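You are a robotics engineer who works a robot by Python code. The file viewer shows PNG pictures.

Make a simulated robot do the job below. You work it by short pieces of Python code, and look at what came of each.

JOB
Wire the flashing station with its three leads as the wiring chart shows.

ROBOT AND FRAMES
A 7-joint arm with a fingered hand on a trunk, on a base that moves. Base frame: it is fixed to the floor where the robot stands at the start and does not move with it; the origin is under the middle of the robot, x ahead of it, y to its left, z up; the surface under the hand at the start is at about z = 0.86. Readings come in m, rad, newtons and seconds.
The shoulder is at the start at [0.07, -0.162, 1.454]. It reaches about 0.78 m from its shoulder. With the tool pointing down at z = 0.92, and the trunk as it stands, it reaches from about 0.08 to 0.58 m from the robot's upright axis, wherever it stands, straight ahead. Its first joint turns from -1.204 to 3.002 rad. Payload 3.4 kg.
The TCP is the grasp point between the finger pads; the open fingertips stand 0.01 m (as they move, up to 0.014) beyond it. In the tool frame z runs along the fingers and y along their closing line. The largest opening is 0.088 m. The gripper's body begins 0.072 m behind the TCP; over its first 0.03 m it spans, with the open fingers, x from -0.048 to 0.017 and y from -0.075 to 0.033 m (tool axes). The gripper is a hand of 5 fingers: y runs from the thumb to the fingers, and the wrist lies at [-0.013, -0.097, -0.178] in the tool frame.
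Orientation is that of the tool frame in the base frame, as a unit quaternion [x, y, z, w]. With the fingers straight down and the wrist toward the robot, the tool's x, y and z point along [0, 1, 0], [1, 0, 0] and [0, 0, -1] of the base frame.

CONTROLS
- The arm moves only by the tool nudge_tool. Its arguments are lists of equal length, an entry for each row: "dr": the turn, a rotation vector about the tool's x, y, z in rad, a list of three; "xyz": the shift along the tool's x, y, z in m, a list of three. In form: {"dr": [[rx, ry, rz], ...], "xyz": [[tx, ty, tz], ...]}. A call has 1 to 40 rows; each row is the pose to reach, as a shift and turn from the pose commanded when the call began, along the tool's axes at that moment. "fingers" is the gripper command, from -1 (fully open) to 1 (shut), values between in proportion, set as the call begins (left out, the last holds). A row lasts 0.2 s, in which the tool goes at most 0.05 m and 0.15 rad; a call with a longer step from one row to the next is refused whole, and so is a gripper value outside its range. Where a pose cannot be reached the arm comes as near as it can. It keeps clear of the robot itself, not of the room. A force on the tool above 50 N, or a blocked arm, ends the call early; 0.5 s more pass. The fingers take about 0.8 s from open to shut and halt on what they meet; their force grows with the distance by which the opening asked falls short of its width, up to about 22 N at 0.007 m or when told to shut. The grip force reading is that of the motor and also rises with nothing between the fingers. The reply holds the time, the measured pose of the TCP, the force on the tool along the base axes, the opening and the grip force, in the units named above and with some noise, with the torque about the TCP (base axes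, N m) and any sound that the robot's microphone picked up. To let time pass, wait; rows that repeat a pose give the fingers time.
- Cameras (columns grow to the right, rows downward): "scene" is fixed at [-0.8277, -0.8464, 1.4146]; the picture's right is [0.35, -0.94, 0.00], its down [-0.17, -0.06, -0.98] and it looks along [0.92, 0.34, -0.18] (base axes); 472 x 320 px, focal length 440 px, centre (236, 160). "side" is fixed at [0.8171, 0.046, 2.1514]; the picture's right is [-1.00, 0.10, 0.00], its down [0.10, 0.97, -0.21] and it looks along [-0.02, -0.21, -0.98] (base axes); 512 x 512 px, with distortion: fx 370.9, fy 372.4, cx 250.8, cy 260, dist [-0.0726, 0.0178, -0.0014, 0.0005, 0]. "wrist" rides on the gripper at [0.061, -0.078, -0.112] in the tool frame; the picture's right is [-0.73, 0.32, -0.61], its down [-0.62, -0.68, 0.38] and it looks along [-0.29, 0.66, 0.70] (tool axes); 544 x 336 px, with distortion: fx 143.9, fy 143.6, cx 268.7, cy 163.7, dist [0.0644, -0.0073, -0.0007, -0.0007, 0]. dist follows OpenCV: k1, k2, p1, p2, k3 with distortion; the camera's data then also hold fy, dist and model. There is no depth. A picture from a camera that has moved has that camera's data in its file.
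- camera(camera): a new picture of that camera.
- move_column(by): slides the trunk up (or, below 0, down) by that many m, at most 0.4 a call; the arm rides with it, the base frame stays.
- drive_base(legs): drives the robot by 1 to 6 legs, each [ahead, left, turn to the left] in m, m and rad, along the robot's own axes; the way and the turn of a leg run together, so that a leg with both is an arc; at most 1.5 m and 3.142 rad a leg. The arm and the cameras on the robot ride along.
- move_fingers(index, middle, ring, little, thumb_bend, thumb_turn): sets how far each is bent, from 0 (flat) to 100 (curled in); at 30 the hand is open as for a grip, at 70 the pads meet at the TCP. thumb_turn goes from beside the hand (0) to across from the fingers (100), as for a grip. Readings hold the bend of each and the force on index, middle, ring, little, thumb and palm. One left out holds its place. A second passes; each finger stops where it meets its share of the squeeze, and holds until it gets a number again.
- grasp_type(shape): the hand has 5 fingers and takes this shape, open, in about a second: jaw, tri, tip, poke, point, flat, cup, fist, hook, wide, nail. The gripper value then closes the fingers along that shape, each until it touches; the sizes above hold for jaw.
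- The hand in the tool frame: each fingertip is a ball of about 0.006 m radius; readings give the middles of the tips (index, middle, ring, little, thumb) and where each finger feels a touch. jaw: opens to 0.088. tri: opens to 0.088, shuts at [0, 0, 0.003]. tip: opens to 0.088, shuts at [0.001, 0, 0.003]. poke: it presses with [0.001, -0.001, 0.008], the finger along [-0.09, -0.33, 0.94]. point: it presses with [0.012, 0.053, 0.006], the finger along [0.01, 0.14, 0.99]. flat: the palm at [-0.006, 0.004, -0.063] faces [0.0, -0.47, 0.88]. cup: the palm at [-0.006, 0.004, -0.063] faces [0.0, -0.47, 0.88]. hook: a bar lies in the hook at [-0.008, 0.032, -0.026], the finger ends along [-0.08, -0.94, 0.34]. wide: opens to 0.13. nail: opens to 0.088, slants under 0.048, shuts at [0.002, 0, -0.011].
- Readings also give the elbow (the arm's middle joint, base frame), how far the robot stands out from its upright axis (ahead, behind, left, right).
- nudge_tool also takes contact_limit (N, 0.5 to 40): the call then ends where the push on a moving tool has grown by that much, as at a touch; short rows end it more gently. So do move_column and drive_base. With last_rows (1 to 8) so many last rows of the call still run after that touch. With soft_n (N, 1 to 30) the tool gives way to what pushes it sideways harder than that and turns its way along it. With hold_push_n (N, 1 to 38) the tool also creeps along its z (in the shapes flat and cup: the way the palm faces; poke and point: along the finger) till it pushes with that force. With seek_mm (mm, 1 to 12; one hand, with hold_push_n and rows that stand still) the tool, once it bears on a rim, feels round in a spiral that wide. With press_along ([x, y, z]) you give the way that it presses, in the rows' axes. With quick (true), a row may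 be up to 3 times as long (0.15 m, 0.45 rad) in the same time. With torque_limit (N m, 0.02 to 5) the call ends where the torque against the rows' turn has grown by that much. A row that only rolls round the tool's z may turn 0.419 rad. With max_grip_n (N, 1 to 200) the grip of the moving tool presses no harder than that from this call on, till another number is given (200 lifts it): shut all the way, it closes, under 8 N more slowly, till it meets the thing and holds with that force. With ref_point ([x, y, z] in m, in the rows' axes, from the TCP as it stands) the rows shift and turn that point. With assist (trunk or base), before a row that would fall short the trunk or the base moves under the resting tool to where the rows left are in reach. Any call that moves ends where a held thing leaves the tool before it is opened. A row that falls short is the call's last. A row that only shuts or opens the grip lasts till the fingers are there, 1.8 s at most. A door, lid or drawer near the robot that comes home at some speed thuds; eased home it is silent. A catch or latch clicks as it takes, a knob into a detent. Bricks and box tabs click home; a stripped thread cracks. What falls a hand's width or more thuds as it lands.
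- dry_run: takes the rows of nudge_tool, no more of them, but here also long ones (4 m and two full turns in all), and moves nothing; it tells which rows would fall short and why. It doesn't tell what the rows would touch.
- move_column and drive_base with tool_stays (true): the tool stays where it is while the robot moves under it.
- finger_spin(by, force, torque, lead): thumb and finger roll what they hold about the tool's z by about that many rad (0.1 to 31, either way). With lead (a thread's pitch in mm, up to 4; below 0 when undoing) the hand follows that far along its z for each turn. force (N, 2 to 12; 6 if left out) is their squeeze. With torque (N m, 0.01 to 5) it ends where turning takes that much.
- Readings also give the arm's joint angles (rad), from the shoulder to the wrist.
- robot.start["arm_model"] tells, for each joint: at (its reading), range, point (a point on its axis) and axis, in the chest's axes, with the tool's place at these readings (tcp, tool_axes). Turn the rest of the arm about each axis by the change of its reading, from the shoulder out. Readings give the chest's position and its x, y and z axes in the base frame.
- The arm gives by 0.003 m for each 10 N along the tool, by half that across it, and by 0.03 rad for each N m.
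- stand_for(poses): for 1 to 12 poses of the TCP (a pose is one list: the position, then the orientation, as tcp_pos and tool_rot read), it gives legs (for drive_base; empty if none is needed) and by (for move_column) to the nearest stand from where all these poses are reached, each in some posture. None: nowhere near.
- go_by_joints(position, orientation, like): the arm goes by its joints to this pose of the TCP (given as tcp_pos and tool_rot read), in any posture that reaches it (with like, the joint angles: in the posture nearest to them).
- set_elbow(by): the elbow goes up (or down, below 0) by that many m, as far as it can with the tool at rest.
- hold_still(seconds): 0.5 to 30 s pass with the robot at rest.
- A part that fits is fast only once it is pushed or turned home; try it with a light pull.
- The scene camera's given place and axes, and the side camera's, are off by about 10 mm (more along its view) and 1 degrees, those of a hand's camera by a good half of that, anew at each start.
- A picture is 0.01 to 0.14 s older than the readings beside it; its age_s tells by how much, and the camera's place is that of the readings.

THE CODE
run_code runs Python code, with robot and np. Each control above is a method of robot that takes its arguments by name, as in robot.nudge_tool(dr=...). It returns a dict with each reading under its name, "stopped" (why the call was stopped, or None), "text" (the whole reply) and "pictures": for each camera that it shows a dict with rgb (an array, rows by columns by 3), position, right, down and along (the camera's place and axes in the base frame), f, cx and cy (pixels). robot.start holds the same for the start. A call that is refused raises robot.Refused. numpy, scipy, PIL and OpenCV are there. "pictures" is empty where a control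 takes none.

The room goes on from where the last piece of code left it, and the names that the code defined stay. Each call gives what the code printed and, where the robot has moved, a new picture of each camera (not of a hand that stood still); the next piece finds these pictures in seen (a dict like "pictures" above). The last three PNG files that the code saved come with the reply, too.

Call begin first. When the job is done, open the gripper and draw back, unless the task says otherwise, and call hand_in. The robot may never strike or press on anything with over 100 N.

Request:
begin()

```text
The code runs in /workdir/runs/start0.
time_s: 0.0
tcp_pos: [0.3312, -0.5178, 1.1768]
tool_rot: [0.707, 0.707, 0.0, 0.0]
contact_force: [0.1, 0.7, -0.3]
ft_torque: [-0.01, 0.01, -0.01]
opening: 0.0876
grip_force: 0.1
shape: jaw
bend: [30.0, 30.0, 30.0, 30.0, 30.0, 97.0]
finger forces: [0.1, 0.1, 0.1, 0.0, 0.0, 0.1]
fingertips: [[0.005, 0.0496, 0.0016], [-0.009, 0.0499, 0.003], [-0.0226, 0.0495, 0.0], [-0.0364, 0.0477, -0.0155], [0.0001, -0.05, 0.0003]]
joint angles: [-0.752, 1.035, 0.873, 1.742, 1.367, -1.049, -0.279]
elbow: [-0.0109, -0.4377, 1.3406]
trunk travel left (down, up): [-0.94, 0.0]
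robot x, y, heading: [-0.0046, -0.0003, -0.002]
stands out: [0.395, 0.261, 0.261, 0.574]
chest position: [-0.0004, -0.0044, 1.4539]
chest axes: [[1.0, 0.0, 0.0004], [0.0, 1.0, 0.0026], [-0.0004, -0.0026, 1.0]]
at 0 s; pictures: scene, wrist, side
```

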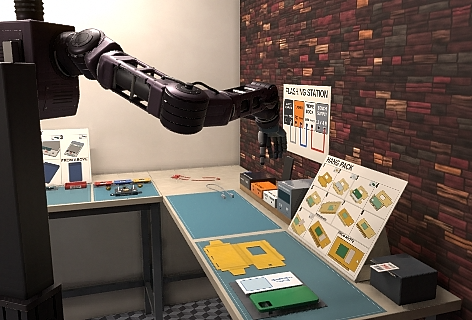

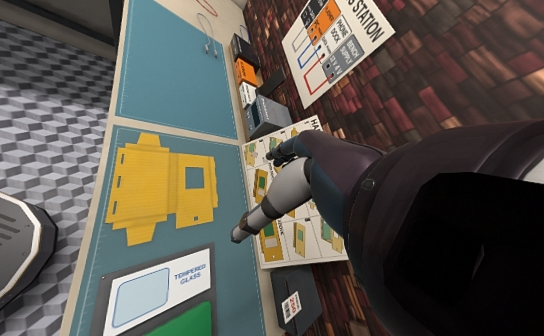

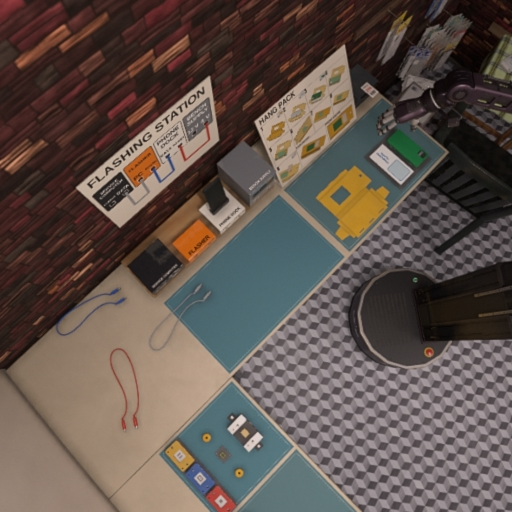

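```python
from PIL import Image
import cv2
print(robot.start.keys())
print(robot.start['arm_model'])
for k,v in robot.start['pictures'].items():
    print(k,{a:b for a,b in v.items() if a!='rgb'})
def crop(p,box,s,name):
    im=Image.fromarray(p['rgb'] if isinstance(p,dict) else p).crop(box)
    im=im.resize((int(im.width*s),int(im.height*s)),Image.BICUBIC); im.save(name)
P=robot.start['pictures']
crop(P['side'],(30,60,300,330),4,'a.png')
crop(P['scene'],(160,70,360,250),5,'b.png')
crop(P['side'],(30,260,250,450),5,'c.png')
```

```text
dict_keys(['stopped', 'text', 'time_s', 'tcp_pos', 'tool_rot', 'contact_force', 'ft_torque', 'opening', 'grip_force', 'shape', 'bend', 'finger forces', 'fingertips', 'joint angles', 'elbow', 'trunk travel left (down, up)', 'robot x, y, heading', 'stands out', 'chest position', 'chest axes', 'pictures', 'arm_model'])
{'at': [-0.75259, 1.03463, 0.87232, 1.74201, 1.36642, -1.04912, -0.2796], 'range': [[-1.15192, 2.96706], [-0.40143, 2.56563], [-2.56563, 2.56563], [0.03491, 2.51327], [-2.86234, 2.86234], [-1.41372, 1.41372], [-3.00197, 3.00197]], 'point': [[0.0706, -0.0913, 0.0002], [0.0706, -0.1579, 0.0004], [0.0382, -0.2376, -0.034], [-0.0111, -0.4349, -0.1129], [0.0642, -0.4809, -0.1144], [0.2356, -0.5233, -0.0959], [0.2686, -0.5235, -0.1399]], 'axis': [[0.0, -1.0, 0.0026], [-0.7296, 0.0018, 0.6839], [-0.3494, -0.8606, -0.3705], [-0.1807, -0.3261, 0.9279], [0.9655, -0.2388, 0.1041], [-0.2204, -0.9618, -0.1622], [0.6016, -0.0031, -0.7988]], 'slides': [False, False, False, False, False, False, False], 'tcp': [0.3324, -0.5114, -0.2738], 'tool_axes': [[-0.0001, 1.0, -0.0039], [1.0, 0.0001, -0.0003], [-0.0003, -0.0039, -1.0]]}
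scene {'position': array([-0.8277, -0.8464,  1.4146]), 'right': array([ 0.3457, -0.9383,  0.    ]), 'down': array([-0.17  , -0.0626, -0.9834]), 'along': array([ 0.9228,  0.34  , -0.1812]), 'f': 439.6, 'cx': 236.0, 'cy': 160.0, 'age_s': 0.031}
wrist {'position': array([ 0.2522, -0.4587,  1.2896]), 'right': array([ 0.3233, -0.7269,  0.606 ]), 'down': array([-0.6802, -0.6237, -0.3851]), 'along': array([ 0.6578, -0.2877, -0.6961]), 'f': 143.9, 'cx': 268.7, 'cy': 163.7, 'fy': 143.6, 'dist': array([ 0.0644, -0.0073, -0.0007, -0.0007,  0.    ]), 'model': 'radial', 'age_s': 0.048}
side {'position': array([0.8171, 0.046 , 2.1514]), 'right': array([-0.9951,  0.0986,  0.    ]), 'down': array([ 0.0963,  0.9725, -0.2119]), 'along': array([-0.0209, -0.2108, -0.9773]), 'f': 370.9, 'cx': 250.8, 'cy': 260.0, 'fy': 372.4, 'dist': array([-0.0726,  0.0178, -0.0014,  0.0005,  0.    ]), 'model': 'radial', 'age_s': 0.029}
at 0 s; pictures: a.png, b.png, c.png
```

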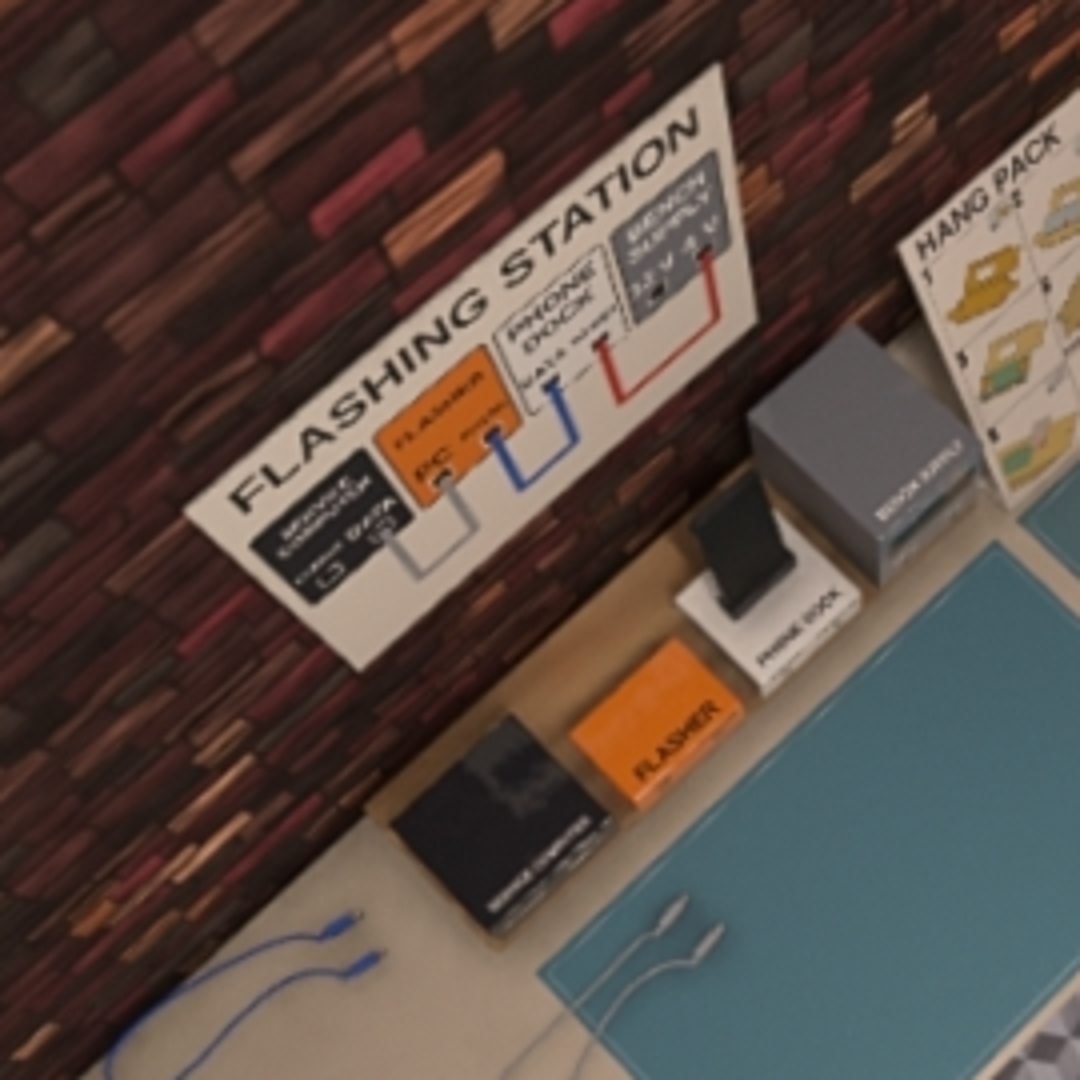

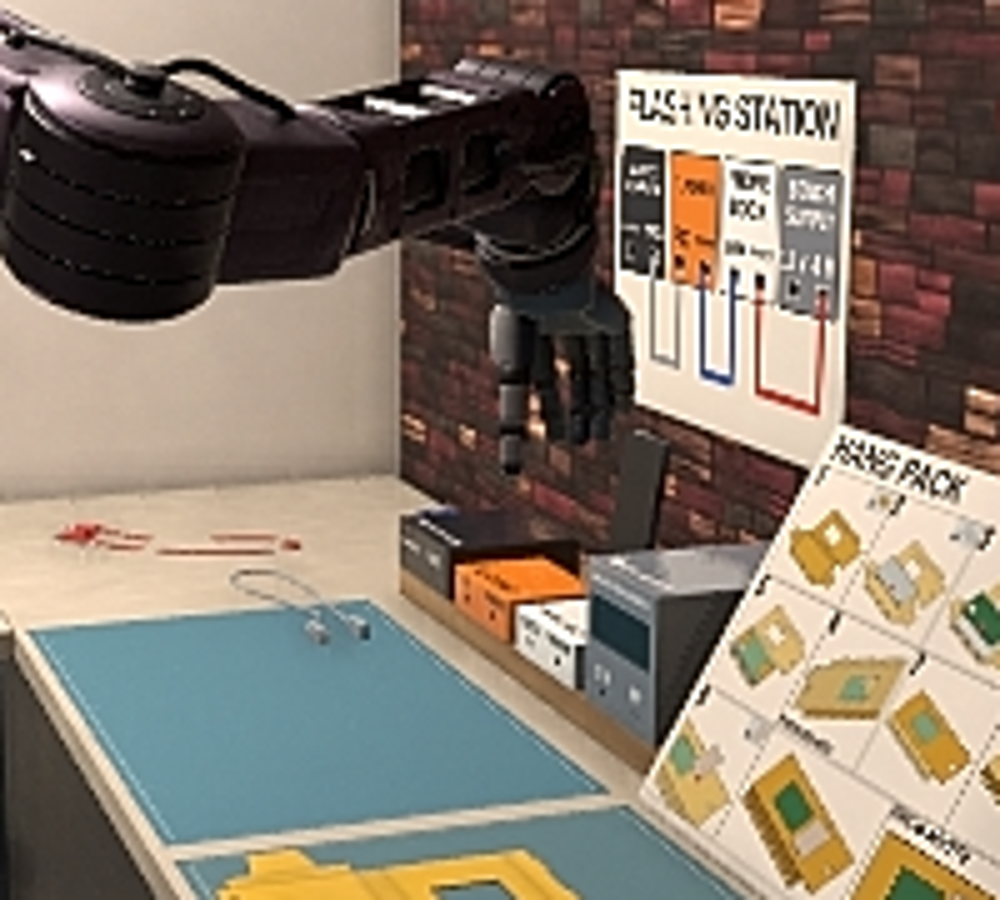

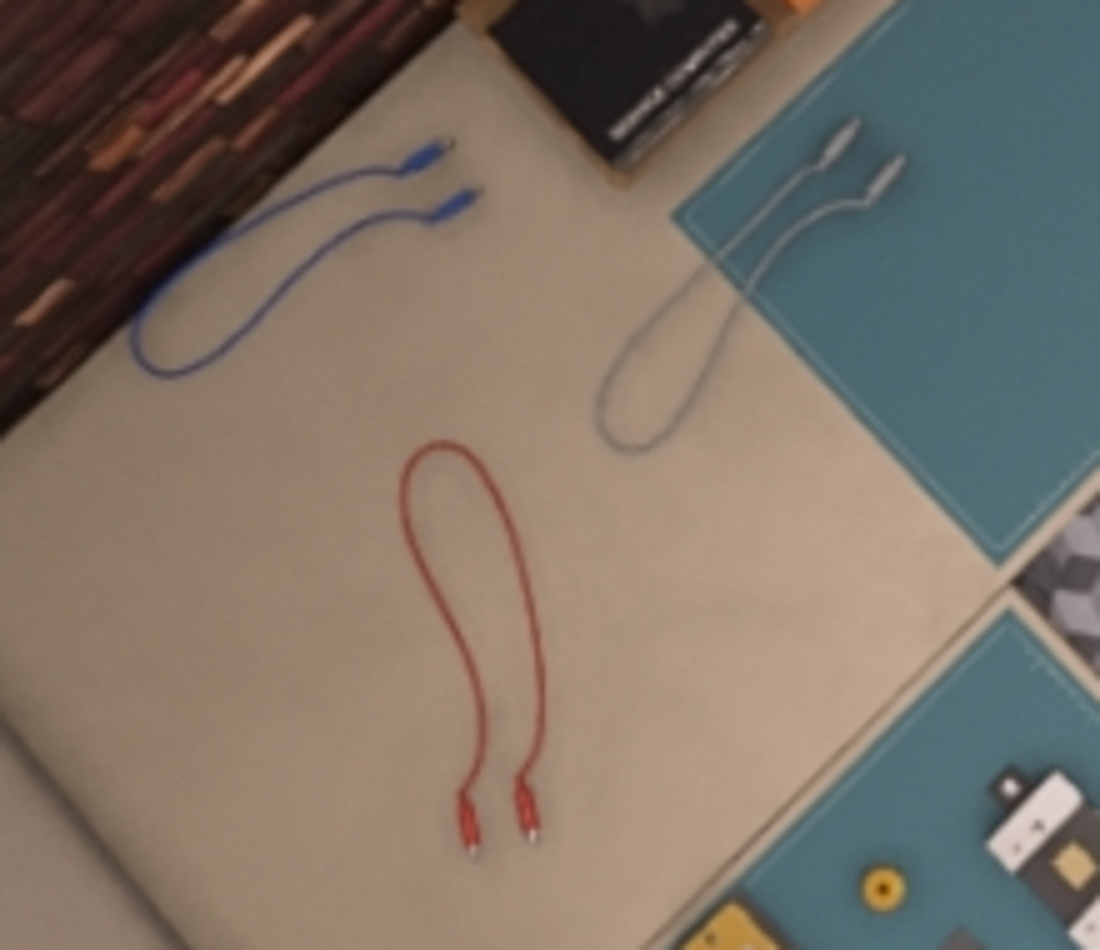

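```python
from scipy.spatial.transform import Rotation as Rot
np.set_printoptions(precision=4,suppress=True,linewidth=150)
def KD(p):
    K=np.array([[p['f'],0,p['cx']],[0,p.get('fy',p['f']),p['cy']],[0,0,1.]])
    return K,np.array(p.get('dist',np.zeros(5)),float)
def Rc(p):
    M=np.array([p['right'],p['down'],p['along']]).T
    U,_,V=np.linalg.svd(M); return U@V
def ray(p,u,v):
    K,D=KD(p)
    x=cv2.undistortPointsIter(np.array([[[u,v]]],float),K,D,None,None,(3,100,1e-9))[0,0]
    d=Rc(p)@np.array([x[0],x[1],1.]); return d/np.linalg.norm(d)
def onz(p,u,v,z=0.86):
    d=ray(p,u,v); o=np.array(p['position']); return o+d*(z-o[2])/d[2]
def proj(p,X):
    K,D=KD(p); X=np.atleast_2d(X)
    c=(X-np.array(p['position']))@Rc(p)
    return cv2.projectPoints(c.astype(float),np.zeros(3),np.zeros(3),K,D)[0][:,0]
def tri(obs):
    A=np.zeros((3,3));b=np.zeros(3)
    for p,u,v in obs:
        d=ray(p,u,v);M=np.eye(3)-np.outer(d,d);A+=M;b+=M@np.array(p['position'])
    X=np.linalg.solve(A,b)
    return X,[proj(p,X)[0]-[u,v] for p,u,v in obs]
S=P['side']
pts={'inner corner':(232,375),'edge right':(343,256),'edge far right':(447,142),'edge2':(356,510),'mat backL':(165,303),'mat backR':(279,195),'mat frontR':(340,249),'mat frontL':(230,372),'wall corner':(7,370),
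'blue1':(115,291.5),'blue2':(120.5,301),'grey1':(197.5,289),'grey2':(207,296),'red1':(123.6,424),'red2':(135.4,421),'shelf FL':(154,296),'shelfBL':(122,262),'baseC':(400,318)}
for k,(u,v) in pts.items(): print(k,onz(S,u,v))
print(onz(S,400,318,0.15))
```

```text
inner corner [0.8914 0.1537 0.86  ]
edge right [ 0.4591 -0.2144  0.86  ]
edge far right [-0.0239 -0.626   0.86  ]
edge2 [0.5341 0.6167 0.86  ]
mat backL [ 1.103  -0.1097  0.86  ]
mat backR [ 0.6612 -0.4668  0.86  ]
mat frontR [ 0.466 -0.241  0.86 ]
mat frontL [0.8972 0.1433 0.86  ]
wall corner [1.6694 0.0718 0.86  ]
blue1 [ 1.2786 -0.1667  0.86  ]
blue2 [ 1.2599 -0.1313  0.86  ]
grey1 [ 0.986  -0.1477  0.86  ]
grey2 [ 0.9546 -0.12    0.86  ]
red1 [1.2651 0.279  0.86  ]
red2 [1.225  0.2726 0.86  ]
shelf FL [ 1.1404 -0.1378  0.86  ]
shelfBL [ 1.2505 -0.2707  0.86  ]
baseC [0.2917 0.0244 0.86  ]
[0.0028 0.0126 0.15  ]
at 0 s; pictures: none, as the robot has not moved
```

```python
def gam(a,g=0.55): return (255*(a/255.)**g).astype(np.uint8)
crop(gam(P['scene']['rgb']),(0,0,472,320),2.5,'a.png')
crop(gam(P['side']['rgb']),(0,0,512,512),2.2,'b.png')
crop(gam(P['wrist']['rgb']),(0,0,544,336),2.2,'c.png')
```

```text
at 0 s; pictures: a.png, b.png, c.png
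```

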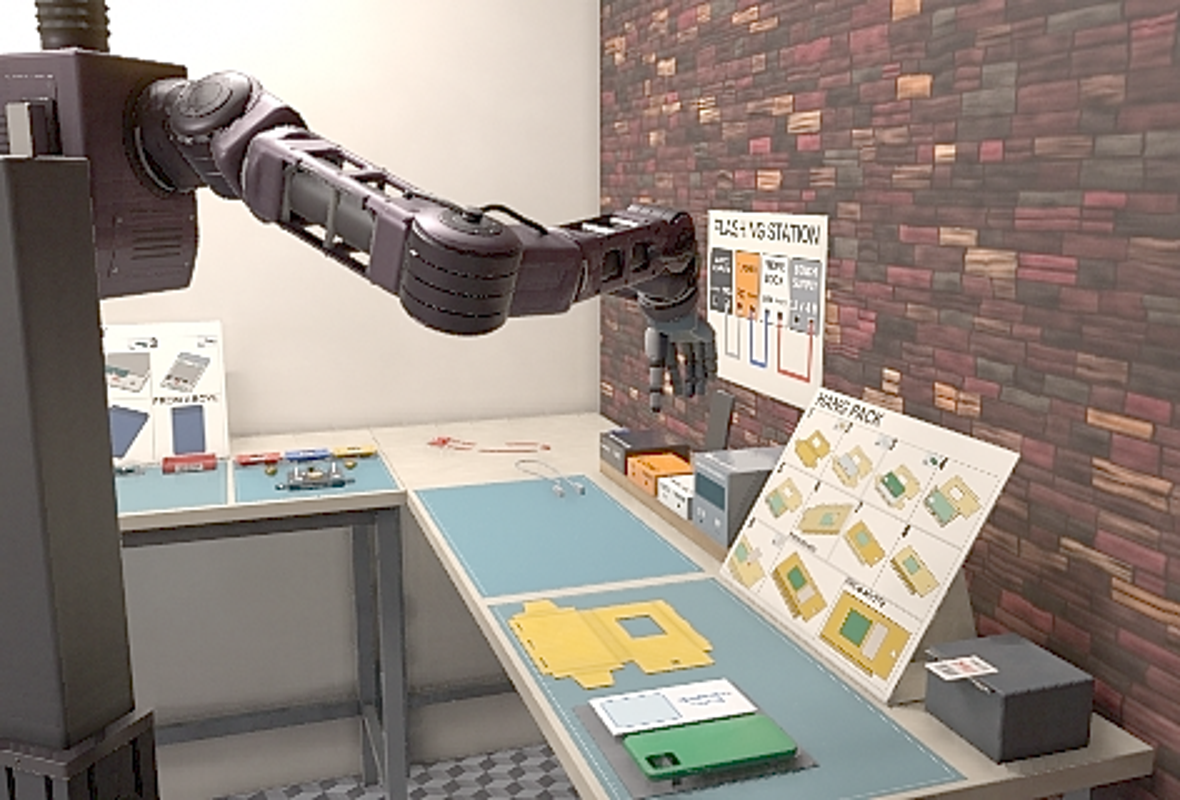

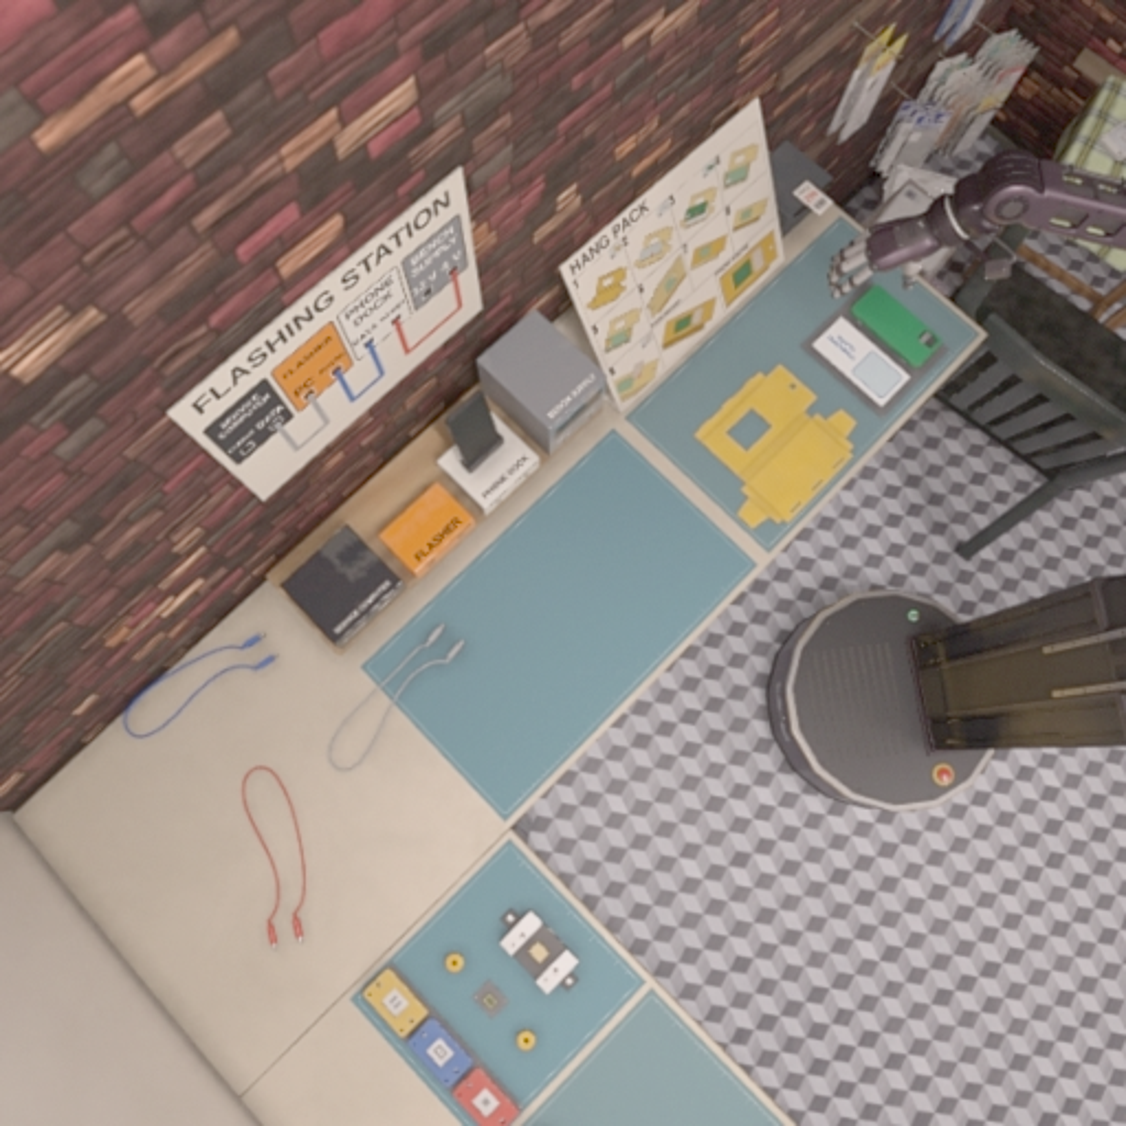

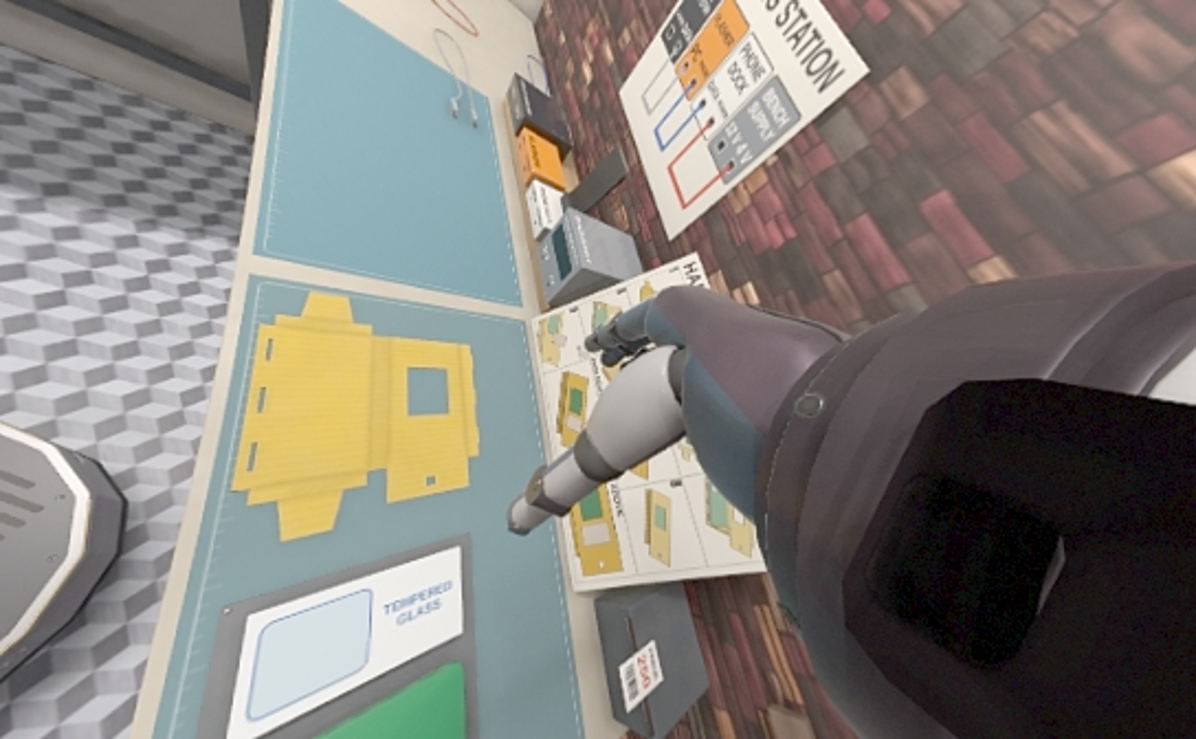

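```python
ang=np.radians(39.7)
U=np.array([np.cos(ang),np.sin(ang),0]); W=np.array([np.sin(ang),-np.cos(ang),0]); Z=np.array([0,0,1.])
# station frame (w ahead, u left, z up)
RS=np.array([W,U,Z]).T
def toS(X): return np.asarray(X)@RS
def toB(s): return RS@np.asarray(s,float)
last=robot.start
log=[]
def upd(r):
    global last
    last=r; return r
def pose(r=None):
    r=r or last
    return np.array(r['tcp_pos'],float),Rot.from_quat(r['tool_rot']).as_matrix()
def st(r=None):
    r=r or last
    p,R=pose(r)
    print('t',r['time_s'],'stop',r['stopped'],'S',toS(p),'F',toS(r['contact_force']).round(1),'open',r['opening'],'grip',r['grip_force'],'q',np.array(r['joint angles']).round(2))
AM=robot.start['arm_model']
at=np.array(AM['at']);rng=np.array(AM['range']);apt=np.array(AM['point']);aax=np.array(AM['axis']);aax/=np.linalg.norm(aax,axis=1)[:,None]
T0=np.array(AM['tool_axes']).T
def fk(q):
    R=np.eye(3);t=np.zeros(3);pts=[];axs=[]
    for i in range(7):
        pts.append(R@apt[i]+t);axs.append(R@aax[i])
        Ri=Rot.from_rotvec(aax[i]*(q[i]-at[i])).as_matrix()
        t=t+R@(apt[i]-Ri@apt[i]);R=R@Ri
    return R@np.array(AM['tcp'])+t,R@T0,np.array(pts),np.array(axs)
def ik(p,R,q0,marg=0.08,n=100):
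    q=np.clip(np.array(q0,float),rng[:,0]+marg,rng[:,1]-marg)
    for it in range(n):
        pp,RR,pts,axs=fk(q)
        e=np.r_[p-pp,0.3*Rot.from_matrix(R@RR.T).as_rotvec()]
        if np.linalg.norm(e)<3e-4: break
        J=np.r_[np.cross(axs,pp-pts).T,0.3*axs.T]
        for k in range(3):
            dq=J.T@np.linalg.solve(J@J.T+4e-4*np.eye(6),e)
            bad=((q<=rng[:,0]+marg+1e-6)&(dq<0))|((q>=rng[:,1]-marg-1e-6)&(dq>0))
            if not bad.any(): break
            J[:,bad]=0
        dq*=min(1,0.3/np.abs(dq).max())
        q=np.clip(q+dq,rng[:,0]+marg,rng[:,1]-marg)
    return q,np.linalg.norm(e)
def rz(a): return Rot.from_rotvec([0,0,a]).as_matrix()
def base_S():
    x,y,h=last['robot x, y, heading']; s=toS([x,y,0]); return s[0],s[1],np.degrees(h-(ang-np.pi/2))
def drive_to(w,u,hdeg,**kw):
    x,y,h=last['robot x, y, heading']
    t=toB([w,u,0])-[x,y,0]; d=rz(-h)@t
    dh=(np.radians(hdeg)+ang-np.pi/2-h+np.pi)%(2*np.pi)-np.pi
    legs=[]
    if np.hypot(d[0],d[1])>0.003: legs.append([d[0],d[1],0])
    if abs(dh)>0.005: legs.append([0,0,dh])
    r=upd(robot.drive_base(legs=[[float(a) for a in l] for l in legs],**kw)); print('base',np.round(base_S(),3),r['stopped']); return r
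print(fk(last['joint angles'])[0]+last['chest position'], base_S(), toS(last['tcp_pos']))
print(fk(np.zeros(7))[2],fk(np.zeros(7))[3],fk(np.zeros(7))[:2])
```

```text
[ 0.3324 -0.5158  1.1806] (np.float64(-0.002707512094057681), np.float64(-0.0037308682984703964), np.float64(50.18540844097383)) [ 0.61   -0.0759  1.1768]
[[ 0.0706 -0.0913  0.0002]
 [ 0.0706 -0.1579  0.0004]
 [ 0.0706 -0.1581 -0.0923]
 [ 0.099  -0.1586 -0.3085]
 [ 0.0705 -0.1589 -0.392 ]
 [ 0.0705 -0.1593 -0.5696]
 [ 0.0703 -0.1595 -0.6246]] [[ 0.     -1.      0.0026]
 [-1.      0.      0.0005]
 [-0.0005 -0.0025 -1.    ]
 [-0.     -1.      0.0025]
 [-0.0005 -0.0025 -1.    ]
 [-0.     -1.      0.0026]
 [-0.0004 -0.0025 -1.    ]] (array([ 0.0407, -0.1473, -0.7699]), array([[ 0.    ,  0.7984, -0.6021],
       [ 1.    , -0.0015, -0.002 ],
       [-0.0025, -0.6021, -0.7984]]))
at 0 s; pictures: none, as the robot has not moved
```

```python
drive_to(0.0,0.40,0); drive_to(0.2,0.42,0); st(); print(last['text'])
```

```text
base [-0.006  0.401 -0.636] None
base [0.205 0.424 0.223] None
t 7.0 stop None S [ 0.5363 -0.0928  1.1774] F [-0.4 -0.7 -0.6] open 0.0876 grip 0.0 q [-0.75  1.03  0.87  1.74  1.37 -1.05 -0.28]
time_s: 7.0
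tcp_pos: [0.2712, -0.4719, 1.1774]
tool_rot: [0.94, 0.342, 0.001, 0.0]
contact_force: [-0.8, -0.1, -0.6]
ft_torque: [-0.04, 0.01, 0.02]
opening: 0.0876
grip_force: 0.0
shape: jaw
bend: [30.0, 30.0, 30.0, 30.0, 30.0, 97.0]
finger forces: [0.1, 0.1, 0.0, 0.1, 0.0, 0.0]
fingertips: [[0.005, 0.0496, 0.0016], [-0.009, 0.0499, 0.003], [-0.0226, 0.0495, 0.0], [-0.0364, 0.0477, -0.0155], [0.0001, -0.05, 0.0003]]
joint angles: [-0.752, 1.035, 0.873, 1.742, 1.367, -1.049, -0.279]
elbow: [0.1116, -0.1602, 1.3388]
trunk travel left (down, up): [-0.94, 0.0]
robot x, y, heading: [0.4569, 0.1134, -0.874]
stands out: [0.395, 0.261, 0.261, 0.574]
chest position: [0.4521, 0.1118, 1.4538]
chest axes: [[0.6427, -0.7662, 0.001], [0.7661, 0.6427, 0.0027], [-0.0027, -0.001, 1.0]]
at 7 s; pictures: scene, wrist, side
```

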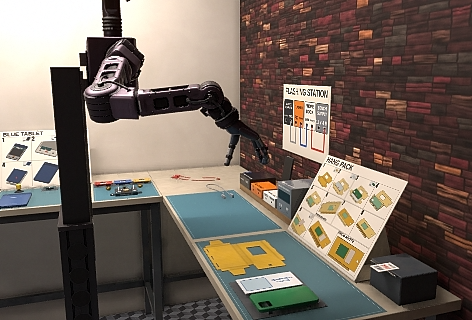

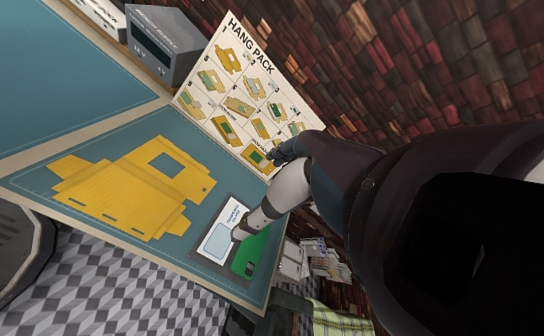

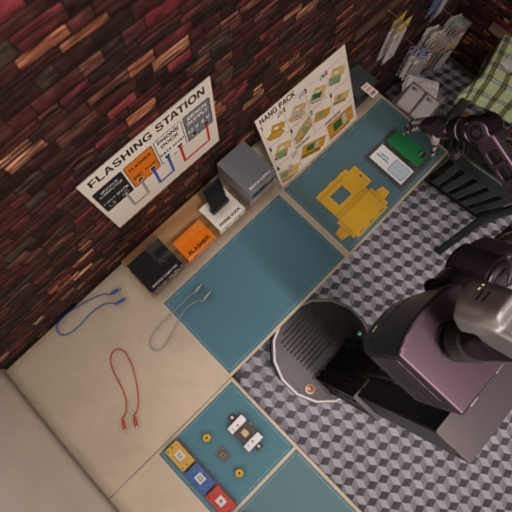

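```python
def RT(yaw=0,pitch=0,roll=0):
    # tool x at yaw (deg, from +w toward +u), z down; pitch>0 leans the fingers toward +x; roll about tool x
    R0=np.array([[1,0,0],[0,-1,0],[0,0,-1.]])
    return RS@rz(np.radians(yaw))@Rot.from_euler('x',roll,degrees=True).as_matrix()@R0@Rot.from_euler('y',pitch,degrees=True).as_matrix()
cmd=[*pose()]
def rows_to(p0,R0,wps,step=0.03,astep=0.12):
    dr=[];xyz=[];pa,Ra=p0,R0
    for p,R in wps:
        rv=Rot.from_matrix(Ra.T@R).as_rotvec()
        n=max(1,int(np.ceil(max(np.linalg.norm(p-pa)/step,np.linalg.norm(rv)/astep))))
        for i in range(1,n+1):
            pi=pa+(p-pa)*i/n;Ri=Ra@Rot.from_rotvec(rv*i/n).as_matrix()
            xyz.append([float(a) for a in R0.T@(pi-p0)]);dr.append([float(a) for a in Rot.from_matrix(R0.T@Ri).as_rotvec()])
        pa,Ra=p,R
    return dr,xyz
def sync(): cmd[:]=pose()
def go(s=None,R=None,step=0.03,astep=0.12,hold=0,v=True,**kw):
    p=cmd[0] if s is None else toB(s); R=cmd[1] if R is None else R
    while True:
        dr,xyz=rows_to(cmd[0],cmd[1],[(p,R)],step,astep)
        dr+= [dr[-1]]*hold; xyz+=[xyz[-1]]*hold
        more=len(dr)>40
        dr,xyz=dr[:40],xyz[:40]
        r=upd(robot.nudge_tool(dr=dr,xyz=xyz,**kw))
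        cmd[:]=[cmd[0]+cmd[1]@np.array(xyz[-1]),cmd[1]@Rot.from_rotvec(dr[-1]).as_matrix()]
        pm,Rm=pose()
        ep=np.linalg.norm(pm-cmd[0]);er=np.linalg.norm(Rot.from_matrix(Rm.T@cmd[1]).as_rotvec())
        if r['stopped'] or ep>0.006 or er>0.04:
            print('OFF',round(ep,4),round(er,3),r['stopped'],[l for l in r['text'].split('\n') if l.split(':')[0] not in r]); sync(); break
        if not more: break
    if v: st()
    return r
def dry(s,R):
    dr,xyz=rows_to(cmd[0],cmd[1],[(toB(s),R)],0.05,0.15)
    r=robot.dry_run(dr=dr,xyz=xyz); print(r['text'])
shots=[]
def snap(cam='wrist'):
    r=robot.camera(camera=cam); p=r['pictures'][cam]
    if 'tcp_pos' in r: upd(r)
    p=dict(p); p['tp'],p['tR']=pose(); p['cam']=cam; p['tips']=last.get('fingertips'); shots.append(p); print('shot',len(shots)-1); return p
dry([0.62,0.35,1.08],RT(90))
go([0.62,0.35,1.08],RT(90))
p=snap(); print(last.keys()); crop(p,(0,0,544,336),2.5,'a.png')
```

```text
every row is in reach
fingertips at the last pose, as now bent (base frame): [[0.703, -0.288, 1.078], [0.693, -0.298, 1.077], [0.682, -0.307, 1.08], [0.671, -0.314, 1.096], [0.636, -0.215, 1.079]]
t 10.8 stop None S [0.622 0.349 1.08 ] F [-0.6  0.1  0.1] open 0.0876 grip 0.0 q [ 1.04  0.7  -1.73  2.14  0.3  -1.41  1.65]
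shot 0
dict_keys(['stopped', 'text', 'time_s', 'tcp_pos', 'tool_rot', 'contact_force', 'ft_torque', 'opening', 'grip_force', 'shape', 'bend', 'finger forces', 'fingertips', 'joint angles', 'elbow', "joints allow a turn about the tool's z of", 'trunk travel left (down, up)', 'robot x, y, heading', 'stands out', 'chest position', 'chest axes', 'pictures'])
at 11 s; pictures: scene, wrist, side, a.png
```

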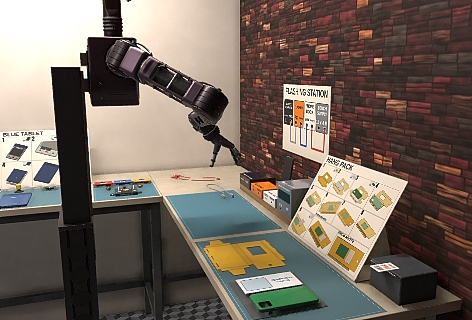

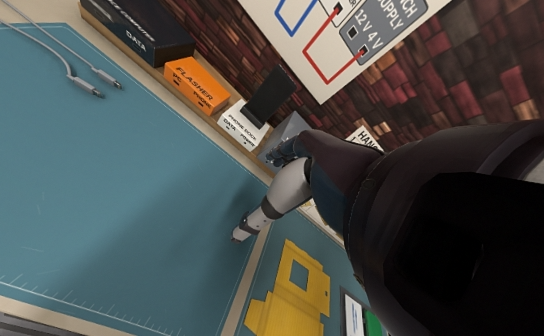

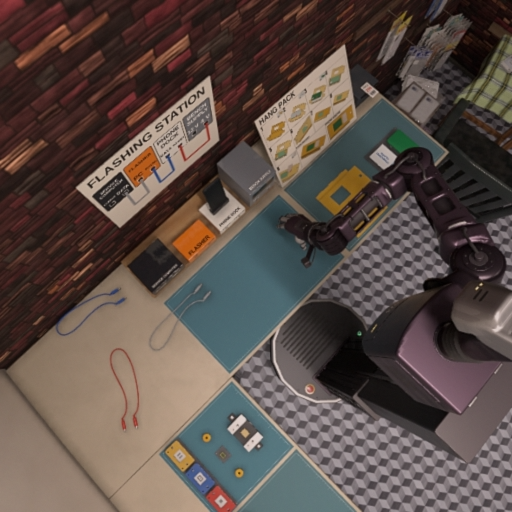

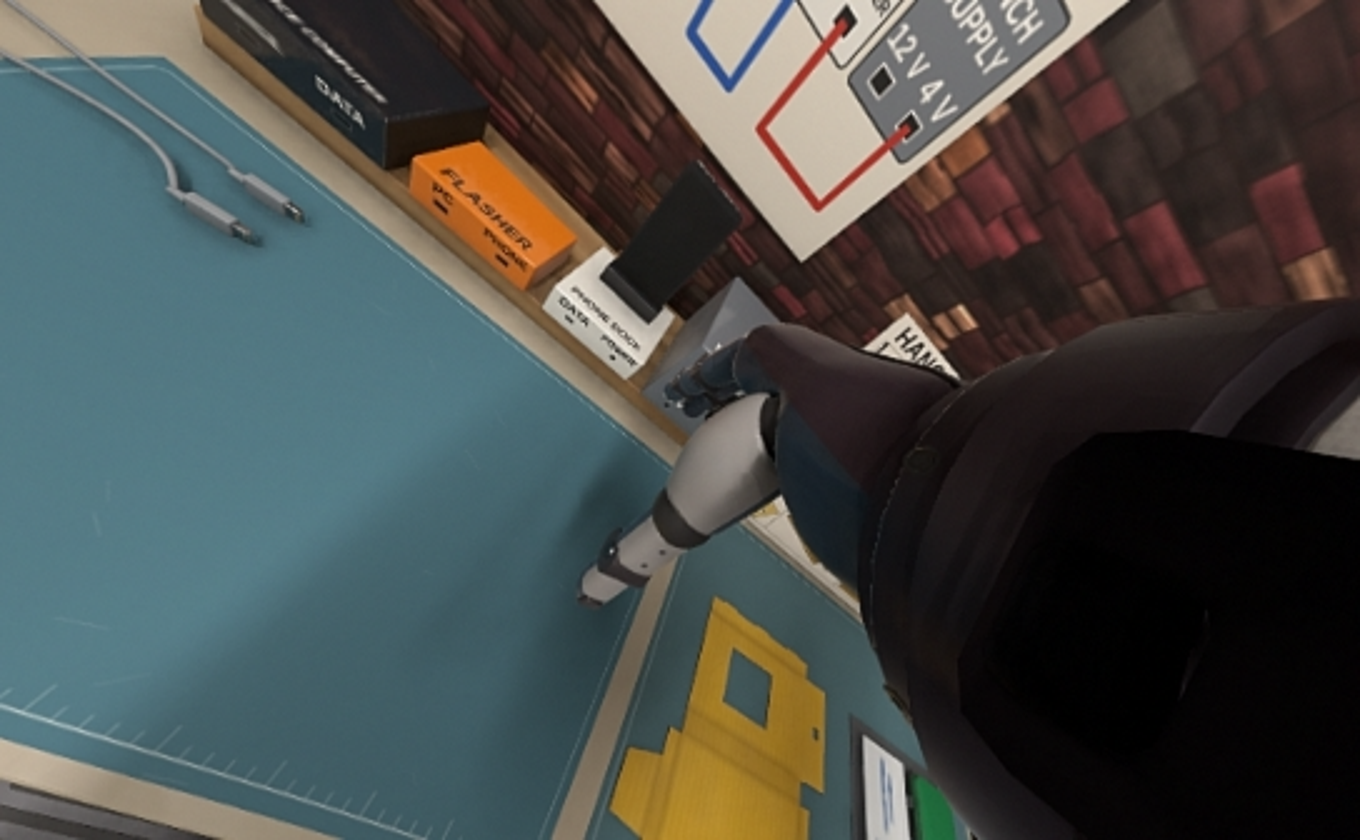

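```python
def to_chest(s,R,b,zc=1.454):
    # b=(w,u,hdeg)
    Rb=RS@rz(np.radians(b[2])); o=toB([b[0],b[1],zc])
    return Rb.T@(toB(s)-o),Rb.T@R
rs=np.random.RandomState(0)
def marg(q): return np.minimum(q-rng[:,0],rng[:,1]-q).min()
def best_ik(s,R,b,zc=1.454,n=8,q0=None):
    p,Rr=to_chest(s,R,b,zc); out=[]
    for m in (0.4,0.25,0.1):
        for i in range(n):
            qi=rs.uniform(rng[:,0],rng[:,1])*0.7 if (q0 is None or i>0) else q0
            q,e=ik(p,Rr,qi,m,40)
            if e<1e-3: out.append(q)
        if out: return m,out
    return 0,[]
import time
t=time.time()
for pitch in (0,25):
  for b in [(0.3,0.5,0),(0.45,0.5,0),(0.45,0.6,-30),(0.4,0.6,-60),(0.45,0.6,0)]:
    o=[]
    for u in (0.7,0.5,0.3):
        m,qs=best_ik([0.81,u,0.905],RT(0,pitch),b,1.35,n=4)
        o.append((m,qs[0].round(1) if qs else None))
    print(pitch,b,o)
print(time.time()-t)
```

```text
0 (0.3, 0.5, 0) [(0, None), (0, None), (0.1, array([ 1.4,  0.3, -2.3,  1.2,  1.3, -1.3,  2.7]))]
0 (0.45, 0.5, 0) [(0, None), (0, None), (0, None)]
0 (0.45, 0.6, -30) [(0, None), (0, None), (0, None)]
code4:42: RuntimeWarning: divide by zero encountered in scalar divide
  dq*=min(1,0.3/np.abs(dq).max())
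0 (0.4, 0.6, -60) [(0, None), (0, None), (0, None)]
0 (0.45, 0.6, 0) [(0, None), (0, None), (0, None)]
25 (0.3, 0.5, 0) [(0, None), (0, None), (0.1, array([ 0.2, -0.3,  0.2,  1.5, -1. , -1.2,  1.7]))]
25 (0.45, 0.5, 0) [(0, None), (0, None), (0.1, array([-0.3, -0.3,  0. ,  2. , -0.9, -1.2,  1.6]))]
25 (0.45, 0.6, -30) [(0, None), (0, None), (0.1, array([-0.1, -0.3, -0.2,  1.7, -0.7, -1.1,  1.4]))]
25 (0.4, 0.6, -60) [(0, None), (0, None), (0.1, array([ 0.4, -0.3, -1. ,  1.1, -0.5, -1.2,  1.9]))]
25 (0.45, 0.6, 0) [(0, None), (0, None), (0.1, array([-0.3,  0.1,  0.1,  2. ,  2.6,  1.3, -1.5]))]
8.529902935028076
at 11 s; pictures: none, as the robot has not moved
```

```python
p00,R00,pts0,_=fk(np.zeros(7))
Sh=np.array([0.0706,-0.158,0.0]); a_up=np.array([0.0285,0,-0.309]); a_fo=np.array([-0.0285,0,-0.261])
wr_t=R00.T@(pts0[5]-p00); print(wr_t)
q4s=np.linspace(0.22,2.52,400)
def _v(q4): return a_up+Rot.from_rotvec(np.outer(np.atleast_1d(q4),[0,-1,0])).apply(a_fo)
d4=np.linalg.norm(_v(q4s),axis=1)
sw=np.linspace(-np.pi,np.pi,72,endpoint=False)
def wrap(a): return (a+np.pi)%(2*np.pi)-np.pi
import warnings; warnings.filterwarnings('ignore')
def aik(p,R):
    wv=p+R@wr_t-Sh; d=np.linalg.norm(wv)
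    if d>d4[0] or d<d4[-1]: return np.zeros((0,7)),np.zeros((0,3))
    q4=np.interp(d,d4[::-1],q4s[::-1]); v=_v(q4)[0]
    ax=np.cross(v,wv); A=Rot.from_rotvec(ax/np.linalg.norm(ax)*np.arctan2(np.linalg.norm(ax),v@wv))
    R3=Rot.from_rotvec(np.outer(sw,wv/d))*A
    e=-R3.as_euler('YXZ'); el=R3.apply(a_up)+Sh
    e2=np.c_[e[:,0]+np.pi,np.pi-e[:,1],e[:,2]+np.pi]
    Rw=(R3*Rot.from_rotvec([0,-q4,0])).inv()*Rot.from_matrix(R@R00.T)
    f=-Rw.as_euler('ZYZ'); f2=np.c_[f[:,0]+np.pi,-f[:,1],f[:,2]+np.pi]
    Q=wrap(np.vstack([np.c_[a,np.full(len(sw),q4),b] for a in (e,e2) for b in (f,f2)]))
    return Q,np.tile(el,(4,1))
def margs(Q): return np.minimum(Q-rng[:,0],rng[:,1]-Q).min(1)
def bik(s,R,b,zc=1.454):
    Q,el=aik(*to_chest(s,R,b,zc))
    if len(Q)==0: return -9,None
    m=margs(Q); m=np.minimum(m,Q[:,3]-0.35); i=m.argmax(); return m[i],Q[i]
m,q=bik([0.62,0.35,1.08],RT(90),base_S()); print(m,q,fk(q)[0],to_chest([0.62,0.35,1.08],RT(90),base_S())[0])
# best relative stands for insertion
for pitch in (0,20,35):
    res=[]
    for zc in (1.454,1.35,1.25):
      for h in range(-90,46,15):
        for w in (0.25,0.35,0.45):
          for du in np.arange(-0.2,0.61,0.1):
            m,q=bik([0.81,0.5,0.905],RT(0,pitch),(w,0.5+du,h),zc); res.append((m,zc,h,w,du,q))
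    res.sort(key=lambda r:-r[0])
    print('pitch',pitch)
    for dmax in (0.61,0.31,0.11,-0.09):
        for r in [r for r in res if r[4]<dmax][:2]: print(np.round(r[:5],2),None if r[5] is None else r[5].round(2))
```

```text
[-0.0126 -0.0969 -0.1778]
0.18887899197210767 [ 1.5394  0.4969 -2.3716  2.1518  0.3559 -1.2248  2.1801] [ 0.4151 -0.0757 -0.3739] [ 0.4152 -0.0757 -0.374 ]
pitch 0
[ 0.76  1.25 15.    0.45  0.6 ] [-0.17  1.8  -0.97  1.42  1.1  -0.65  2.18]
[ 0.76  1.35 15.    0.45  0.6 ] [ 0.37  1.46 -1.46  1.12  0.97 -0.65  2.16]
[ 0.64  1.25 45.    0.25  0.3 ] [ 1.24  0.36  1.93  1.58 -1.53 -0.75  0.47]
[ 0.62  1.45 45.    0.35  0.3 ] [ 0.53  1.24 -1.94  1.3  -2.14  0.8  -0.13]
[ 0.49  1.45 45.    0.25  0.1 ] [ 0.91  0.09  2.06  0.9  -2.09 -0.75  1.7 ]
[ 0.38  1.35 45.    0.25  0.1 ] [ 1.23 -0.02  2.12  1.4  -2.04 -0.66  1.33]
[ 0.25  1.35 45.    0.25 -0.1 ] [ 1.32 -0.15  2.3   0.93  0.49  1.01 -1.04]
[ 0.2   1.45 45.    0.35 -0.1 ] [ 1.09  0.35 -2.33  0.93 -1.48  1.21 -0.06]
pitch 20
[ 0.78  1.35 30.    0.45  0.6 ] [-0.16  1.48 -1.69  1.13 -0.35 -0.4  -2.02]
[ 0.77  1.25 30.    0.45  0.6 ] [-0.38  1.79 -1.57  1.45 -0.52 -0.46 -1.79]
[ 0.64  1.45 45.    0.25  0.3 ] [ 0.51  0.24  1.89  1.03 -0.99 -0.49  1.09]
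[ 0.62  1.25 45.    0.25  0.3 ] [ 1.07  0.24  1.92  1.81 -0.84 -0.8   0.22]
[ 0.36  1.45 45.    0.25  0.1 ] [ 0.94 -0.04  2.2   1.16 -2.19 -0.29  1.95]
[ 0.31  1.45 30.    0.25  0.1 ] [ 0.36 -0.09  0.6   1.   -1.05 -1.1   2.05]
[ 0.17  1.45 45.    0.35 -0.1 ] [ 1.09  0.31 -2.4   1.1   1.36 -1.24 -2.67]
[ 0.16  1.35 45.    0.25 -0.2 ] [ 1.25 -0.24  2.4   0.62  0.09  1.09 -0.42]
pitch 35
[ 0.86  1.25 30.    0.35  0.6 ] [-0.1   1.71 -1.57  1.25 -0.4  -0.43 -1.92]
[ 0.85  1.25 45.    0.25  0.5 ] [-0.27  1.71 -1.51  1.29 -0.07 -0.43 -1.97]
[ 0.68  1.45 45.    0.25  0.3 ] [-0.17  0.3   0.79  1.07 -0.56 -0.73  2.21]
[ 0.64  1.45 30.    0.25  0.3 ] [ 0.02  0.28  0.52  1.04 -0.66 -0.77  2.21]
[ 0.39  1.45 45.    0.25  0.1 ] [ 0.1  -0.01  0.68  1.2  -0.98 -0.98  2.33]
[ 0.37  1.45 30.    0.25  0.1 ] [ 0.21 -0.03  0.36  1.05 -1.04 -1.02  2.42]
[ 0.22  1.45 45.    0.25 -0.1 ] [ 0.53 -0.09  0.51  0.57  1.81  1.18 -0.33]
[ 0.11  1.45 45.    0.35 -0.1 ] [ 0.19 -0.29  0.35  1.07 -1.27 -1.3   2.71]
at 11 s; pictures: none, as the robot has not moved
```

```python
for sh in ('tri','tip','nail'):
    upd(robot.grasp_type(shape=sh)); print(sh,last['bend'],last['fingertips'],last['opening'])
    for f in (0.4,0.75,1):
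        go(fingers=f,hold=3,v=False); print('  ',f,last['bend'],last['fingertips'],last['opening'])
    p=snap(); crop(p,(150,80,400,280),4,sh+'.png')
    go(fingers=-1,hold=3,v=False)
Sc=P['scene']
for n,(u,v) in {'legtop':(154,205),'corner':(162,195),'leg low':(158,318)}.items(): print(n,toS(onz(Sc,u,v,{'legtop':0.82,'corner':0.86,'leg low':0.2}[n])))
print(toS(onz(S,232,375)),toS(onz(S,343,256)),toS(onz(S,356,510)),toS(onz(S,7,370)))
def stand_ok(w,u,h):
    c,s=np.cos(np.radians(h)),np.sin(np.radians(h))
    for x,y in ((-0.07,-0.15),(-0.07,0.15),(-0.2,-0.15),(-0.2,0.15)):
        if w+c*x-s*y>0.43 or u+s*x+c*y>0.74: return False
    if w>0.42: return u<0.51
    return np.hypot(w-0.41,u-0.80)>0.295
stands=[(w,u,h) for w in np.arange(-0.1,0.51,0.05) for u in np.arange(0.3,0.8,0.05) for h in range(-30,121,15) if stand_ok(w,u,h)]
print(len(stands))
def search(poses,zcs=(1.454,1.35,1.25),top=3,sts=None):
    res=[]
    for b in (sts or stands):
        for zc in zcs:
            ms=[]
            for s,R in poses:
                m,q=bik(s,R,b,zc); ms.append(m)
                if m<0: break
            res.append((min(ms),*b,zc,q))
    res.sort(key=lambda r:-r[0])
    for r in res[:top]: print('  ',np.round(r[:5],2),None if r[5] is None else r[5].round(2))
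    return res
for pitch in (0,20):
    for u in (0.67,0.52,0.4,0.25):
        print(pitch,u); search([([0.82,u,0.905],RT(0,pitch))],top=2)
```

```text
tri [31.0, 30.0, 92.0, 93.0, 30.0, 97.0] [[0.0067, 0.0489, 0.0019], [-0.0067, 0.0497, 0.0039], [-0.0209, -0.0058, -0.0427], [-0.0311, -0.0076, -0.0461], [0.0001, -0.05, 0.0003]] 0.0866
   0.4 [58.0, 58.0, 95.0, 96.0, 58.0, 100.0] [[0.0071, 0.0192, 0.0025], [-0.0063, 0.019, 0.0026], [-0.0209, -0.006, -0.0465], [-0.0298, -0.0076, -0.0516], [0.0001, -0.0197, 0.0032]] 0.0252
   0.75 [65.0, 65.0, 95.0, 96.0, 65.0, 100.0] [[0.0067, 0.0113, 0.0031], [-0.008, 0.0126, 0.0034], [-0.0205, -0.0056, -0.047], [-0.0312, -0.0075, -0.0525], [-0.0002, -0.0117, 0.0024]] 0.0116
   1 [71.0, 72.0, 100.0, 100.0, 75.0, 100.0] [[0.0072, 0.0008, 0.0031], [-0.0085, -0.0001, 0.0025], [-0.0217, -0.0062, -0.0524], [-0.0294, -0.0077, -0.0568], [-0.0006, 0.001, 0.0003]] 0.0
shot 1
tip [31.0, 92.0, 95.0, 96.0, 33.0, 97.0] [[0.0012, 0.0492, 0.0018], [-0.0081, -0.0025, -0.0375], [-0.0215, -0.0063, -0.0469], [-0.0309, -0.0075, -0.0523], [0.0002, -0.0512, 0.0011]] 0.082
   0.4 [58.0, 93.0, 95.0, 96.0, 58.0, 100.0] [[0.0, 0.0194, 0.0027], [-0.0077, -0.0029, -0.0396], [-0.0212, -0.0055, -0.0464], [-0.0309, -0.0075, -0.0523], [-0.0003, -0.0189, 0.0022]] 0.026
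   0.75 [64.0, 93.0, 95.0, 96.0, 65.0, 100.0] [[-0.0004, 0.0125, 0.0034], [-0.007, -0.0033, -0.0395], [-0.0213, -0.0053, -0.0468], [-0.0309, -0.0075, -0.0523], [0.0003, -0.0121, 0.0018]] 0.0118
   1 [77.0, 96.0, 100.0, 100.0, 86.0, 100.0] [[0.0052, -0.0134, -0.0048], [-0.0083, -0.0001, -0.0443], [-0.0209, -0.0058, -0.0525], [-0.0296, -0.0056, -0.0571], [-0.0033, 0.0104, -0.0047]] 0.0003
shot 2
nail [30.0, 93.0, 95.0, 97.0, 30.0, 97.0] [[0.0003, 0.0491, 0.0021], [-0.0084, -0.0032, -0.0389], [-0.0208, -0.0059, -0.0462], [-0.0304, -0.0068, -0.0511], [-0.0007, -0.0498, 0.0011]] 0.0831
   0.4 [69.0, 93.0, 95.0, 96.0, 50.0, 100.0] [[0.0021, 0.0207, -0.0109], [-0.008, -0.0031, -0.0395], [-0.0208, -0.0059, -0.0462], [-0.0297, -0.007, -0.0518], [0.0007, -0.02, -0.0115]] 0.0266
   0.75 [73.0, 93.0, 95.0, 96.0, 50.0, 100.0] [[0.0037, 0.0107, -0.0107], [-0.0068, -0.003, -0.0408], [-0.0208, -0.0059, -0.0462], [-0.0297, -0.007, -0.0518], [0.0018, -0.0132, -0.0102]] 0.0105
   1 [76.0, 98.0, 99.0, 100.0, 55.0, 100.0] [[0.0041, 0.0017, -0.0116], [-0.0073, -0.0034, -0.0453], [-0.0215, -0.006, -0.0523], [-0.0301, -0.0061, -0.057], [0.0021, -0.0053, -0.0118]] 0.0001
shot 3
legtop [0.4301 0.8728 0.82  ]
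corner [0.4738 0.8951 0.86  ]
leg low [0.438  0.9238 0.2   ]
[0.4511 0.784  0.86  ] [0.4582 0.2162 0.86  ] [-0.1333  0.8049  0.86  ] [1.0111 1.3303 0.86  ]
734
0 0.67
   [  0.56   0.2    0.55 105.     1.25] [ 2.4   1.37  1.98  1.12 -0.36  0.85 -0.99]
   [ 0.49  0.25  0.55 90.    1.25] [ 1.4   0.55  2.08  1.5  -2.15 -0.91  1.41]
0 0.52
   [ 0.75  0.25  0.55 90.    1.35] [-0.12  1.6  -1.47  1.36 -1.26  0.67 -0.39]
   [ 0.72  0.2   0.55 90.    1.25] [-0.37  1.84 -1.37  1.36 -0.82  0.68 -0.81]
0 0.4
   [ 0.78  0.2   0.5  90.    1.25] [-0.36  1.79 -1.61  1.33 -0.52  0.52 -1.11]
   [ 0.77  0.25  0.55 90.    1.25] [-0.33  1.79 -1.79  1.54 -0.4   0.26 -1.23]
0 0.25
   [ 0.92  0.3   0.45 75.    1.35] [-0.1   1.62 -1.61  1.55 -1.76  0.49 -0.08]
   [ 0.8   0.2   0.5  75.    1.25] [-0.25  1.76 -1.64  1.22 -0.71  0.48 -1.19]
20 0.67
   [  0.83   0.15   0.6  105.     1.25] [-0.32  1.73 -1.58  1.22 -0.81  0.54 -0.46]
   [  0.81   0.15   0.65 105.     1.25] [-0.32  1.69 -1.76  1.24 -0.57  0.39 -0.66]
20 0.52
   [  0.83   0.15   0.45 105.     1.25] [-0.32  1.73 -1.58  1.22 -0.81  0.54 -0.46]
   [ 0.82  0.15  0.65 90.    1.25] [-0.33  1.73 -1.71  1.32 -1.02  0.23 -0.43]
20 0.4
   [  0.86   0.2    0.35 105.     1.35] [-0.17  1.5  -1.65  1.21 -1.24  0.49  0.  ]
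   [  0.84   0.2    0.4  105.     1.35] [-0.26  1.47 -1.73  1.22 -1.15  0.33 -0.03]
20 0.25
   [ 0.83  0.2   0.4  90.    1.35] [-0.32  1.47 -1.68  1.25 -1.82  0.25  0.42]
   [ 0.83  0.15  0.5  75.    1.25] [-0.3   1.74 -1.6   1.24 -1.39  0.25 -0.31]
at 44 s; pictures: scene, wrist, side, tri.png, tip.png, nail.png
```

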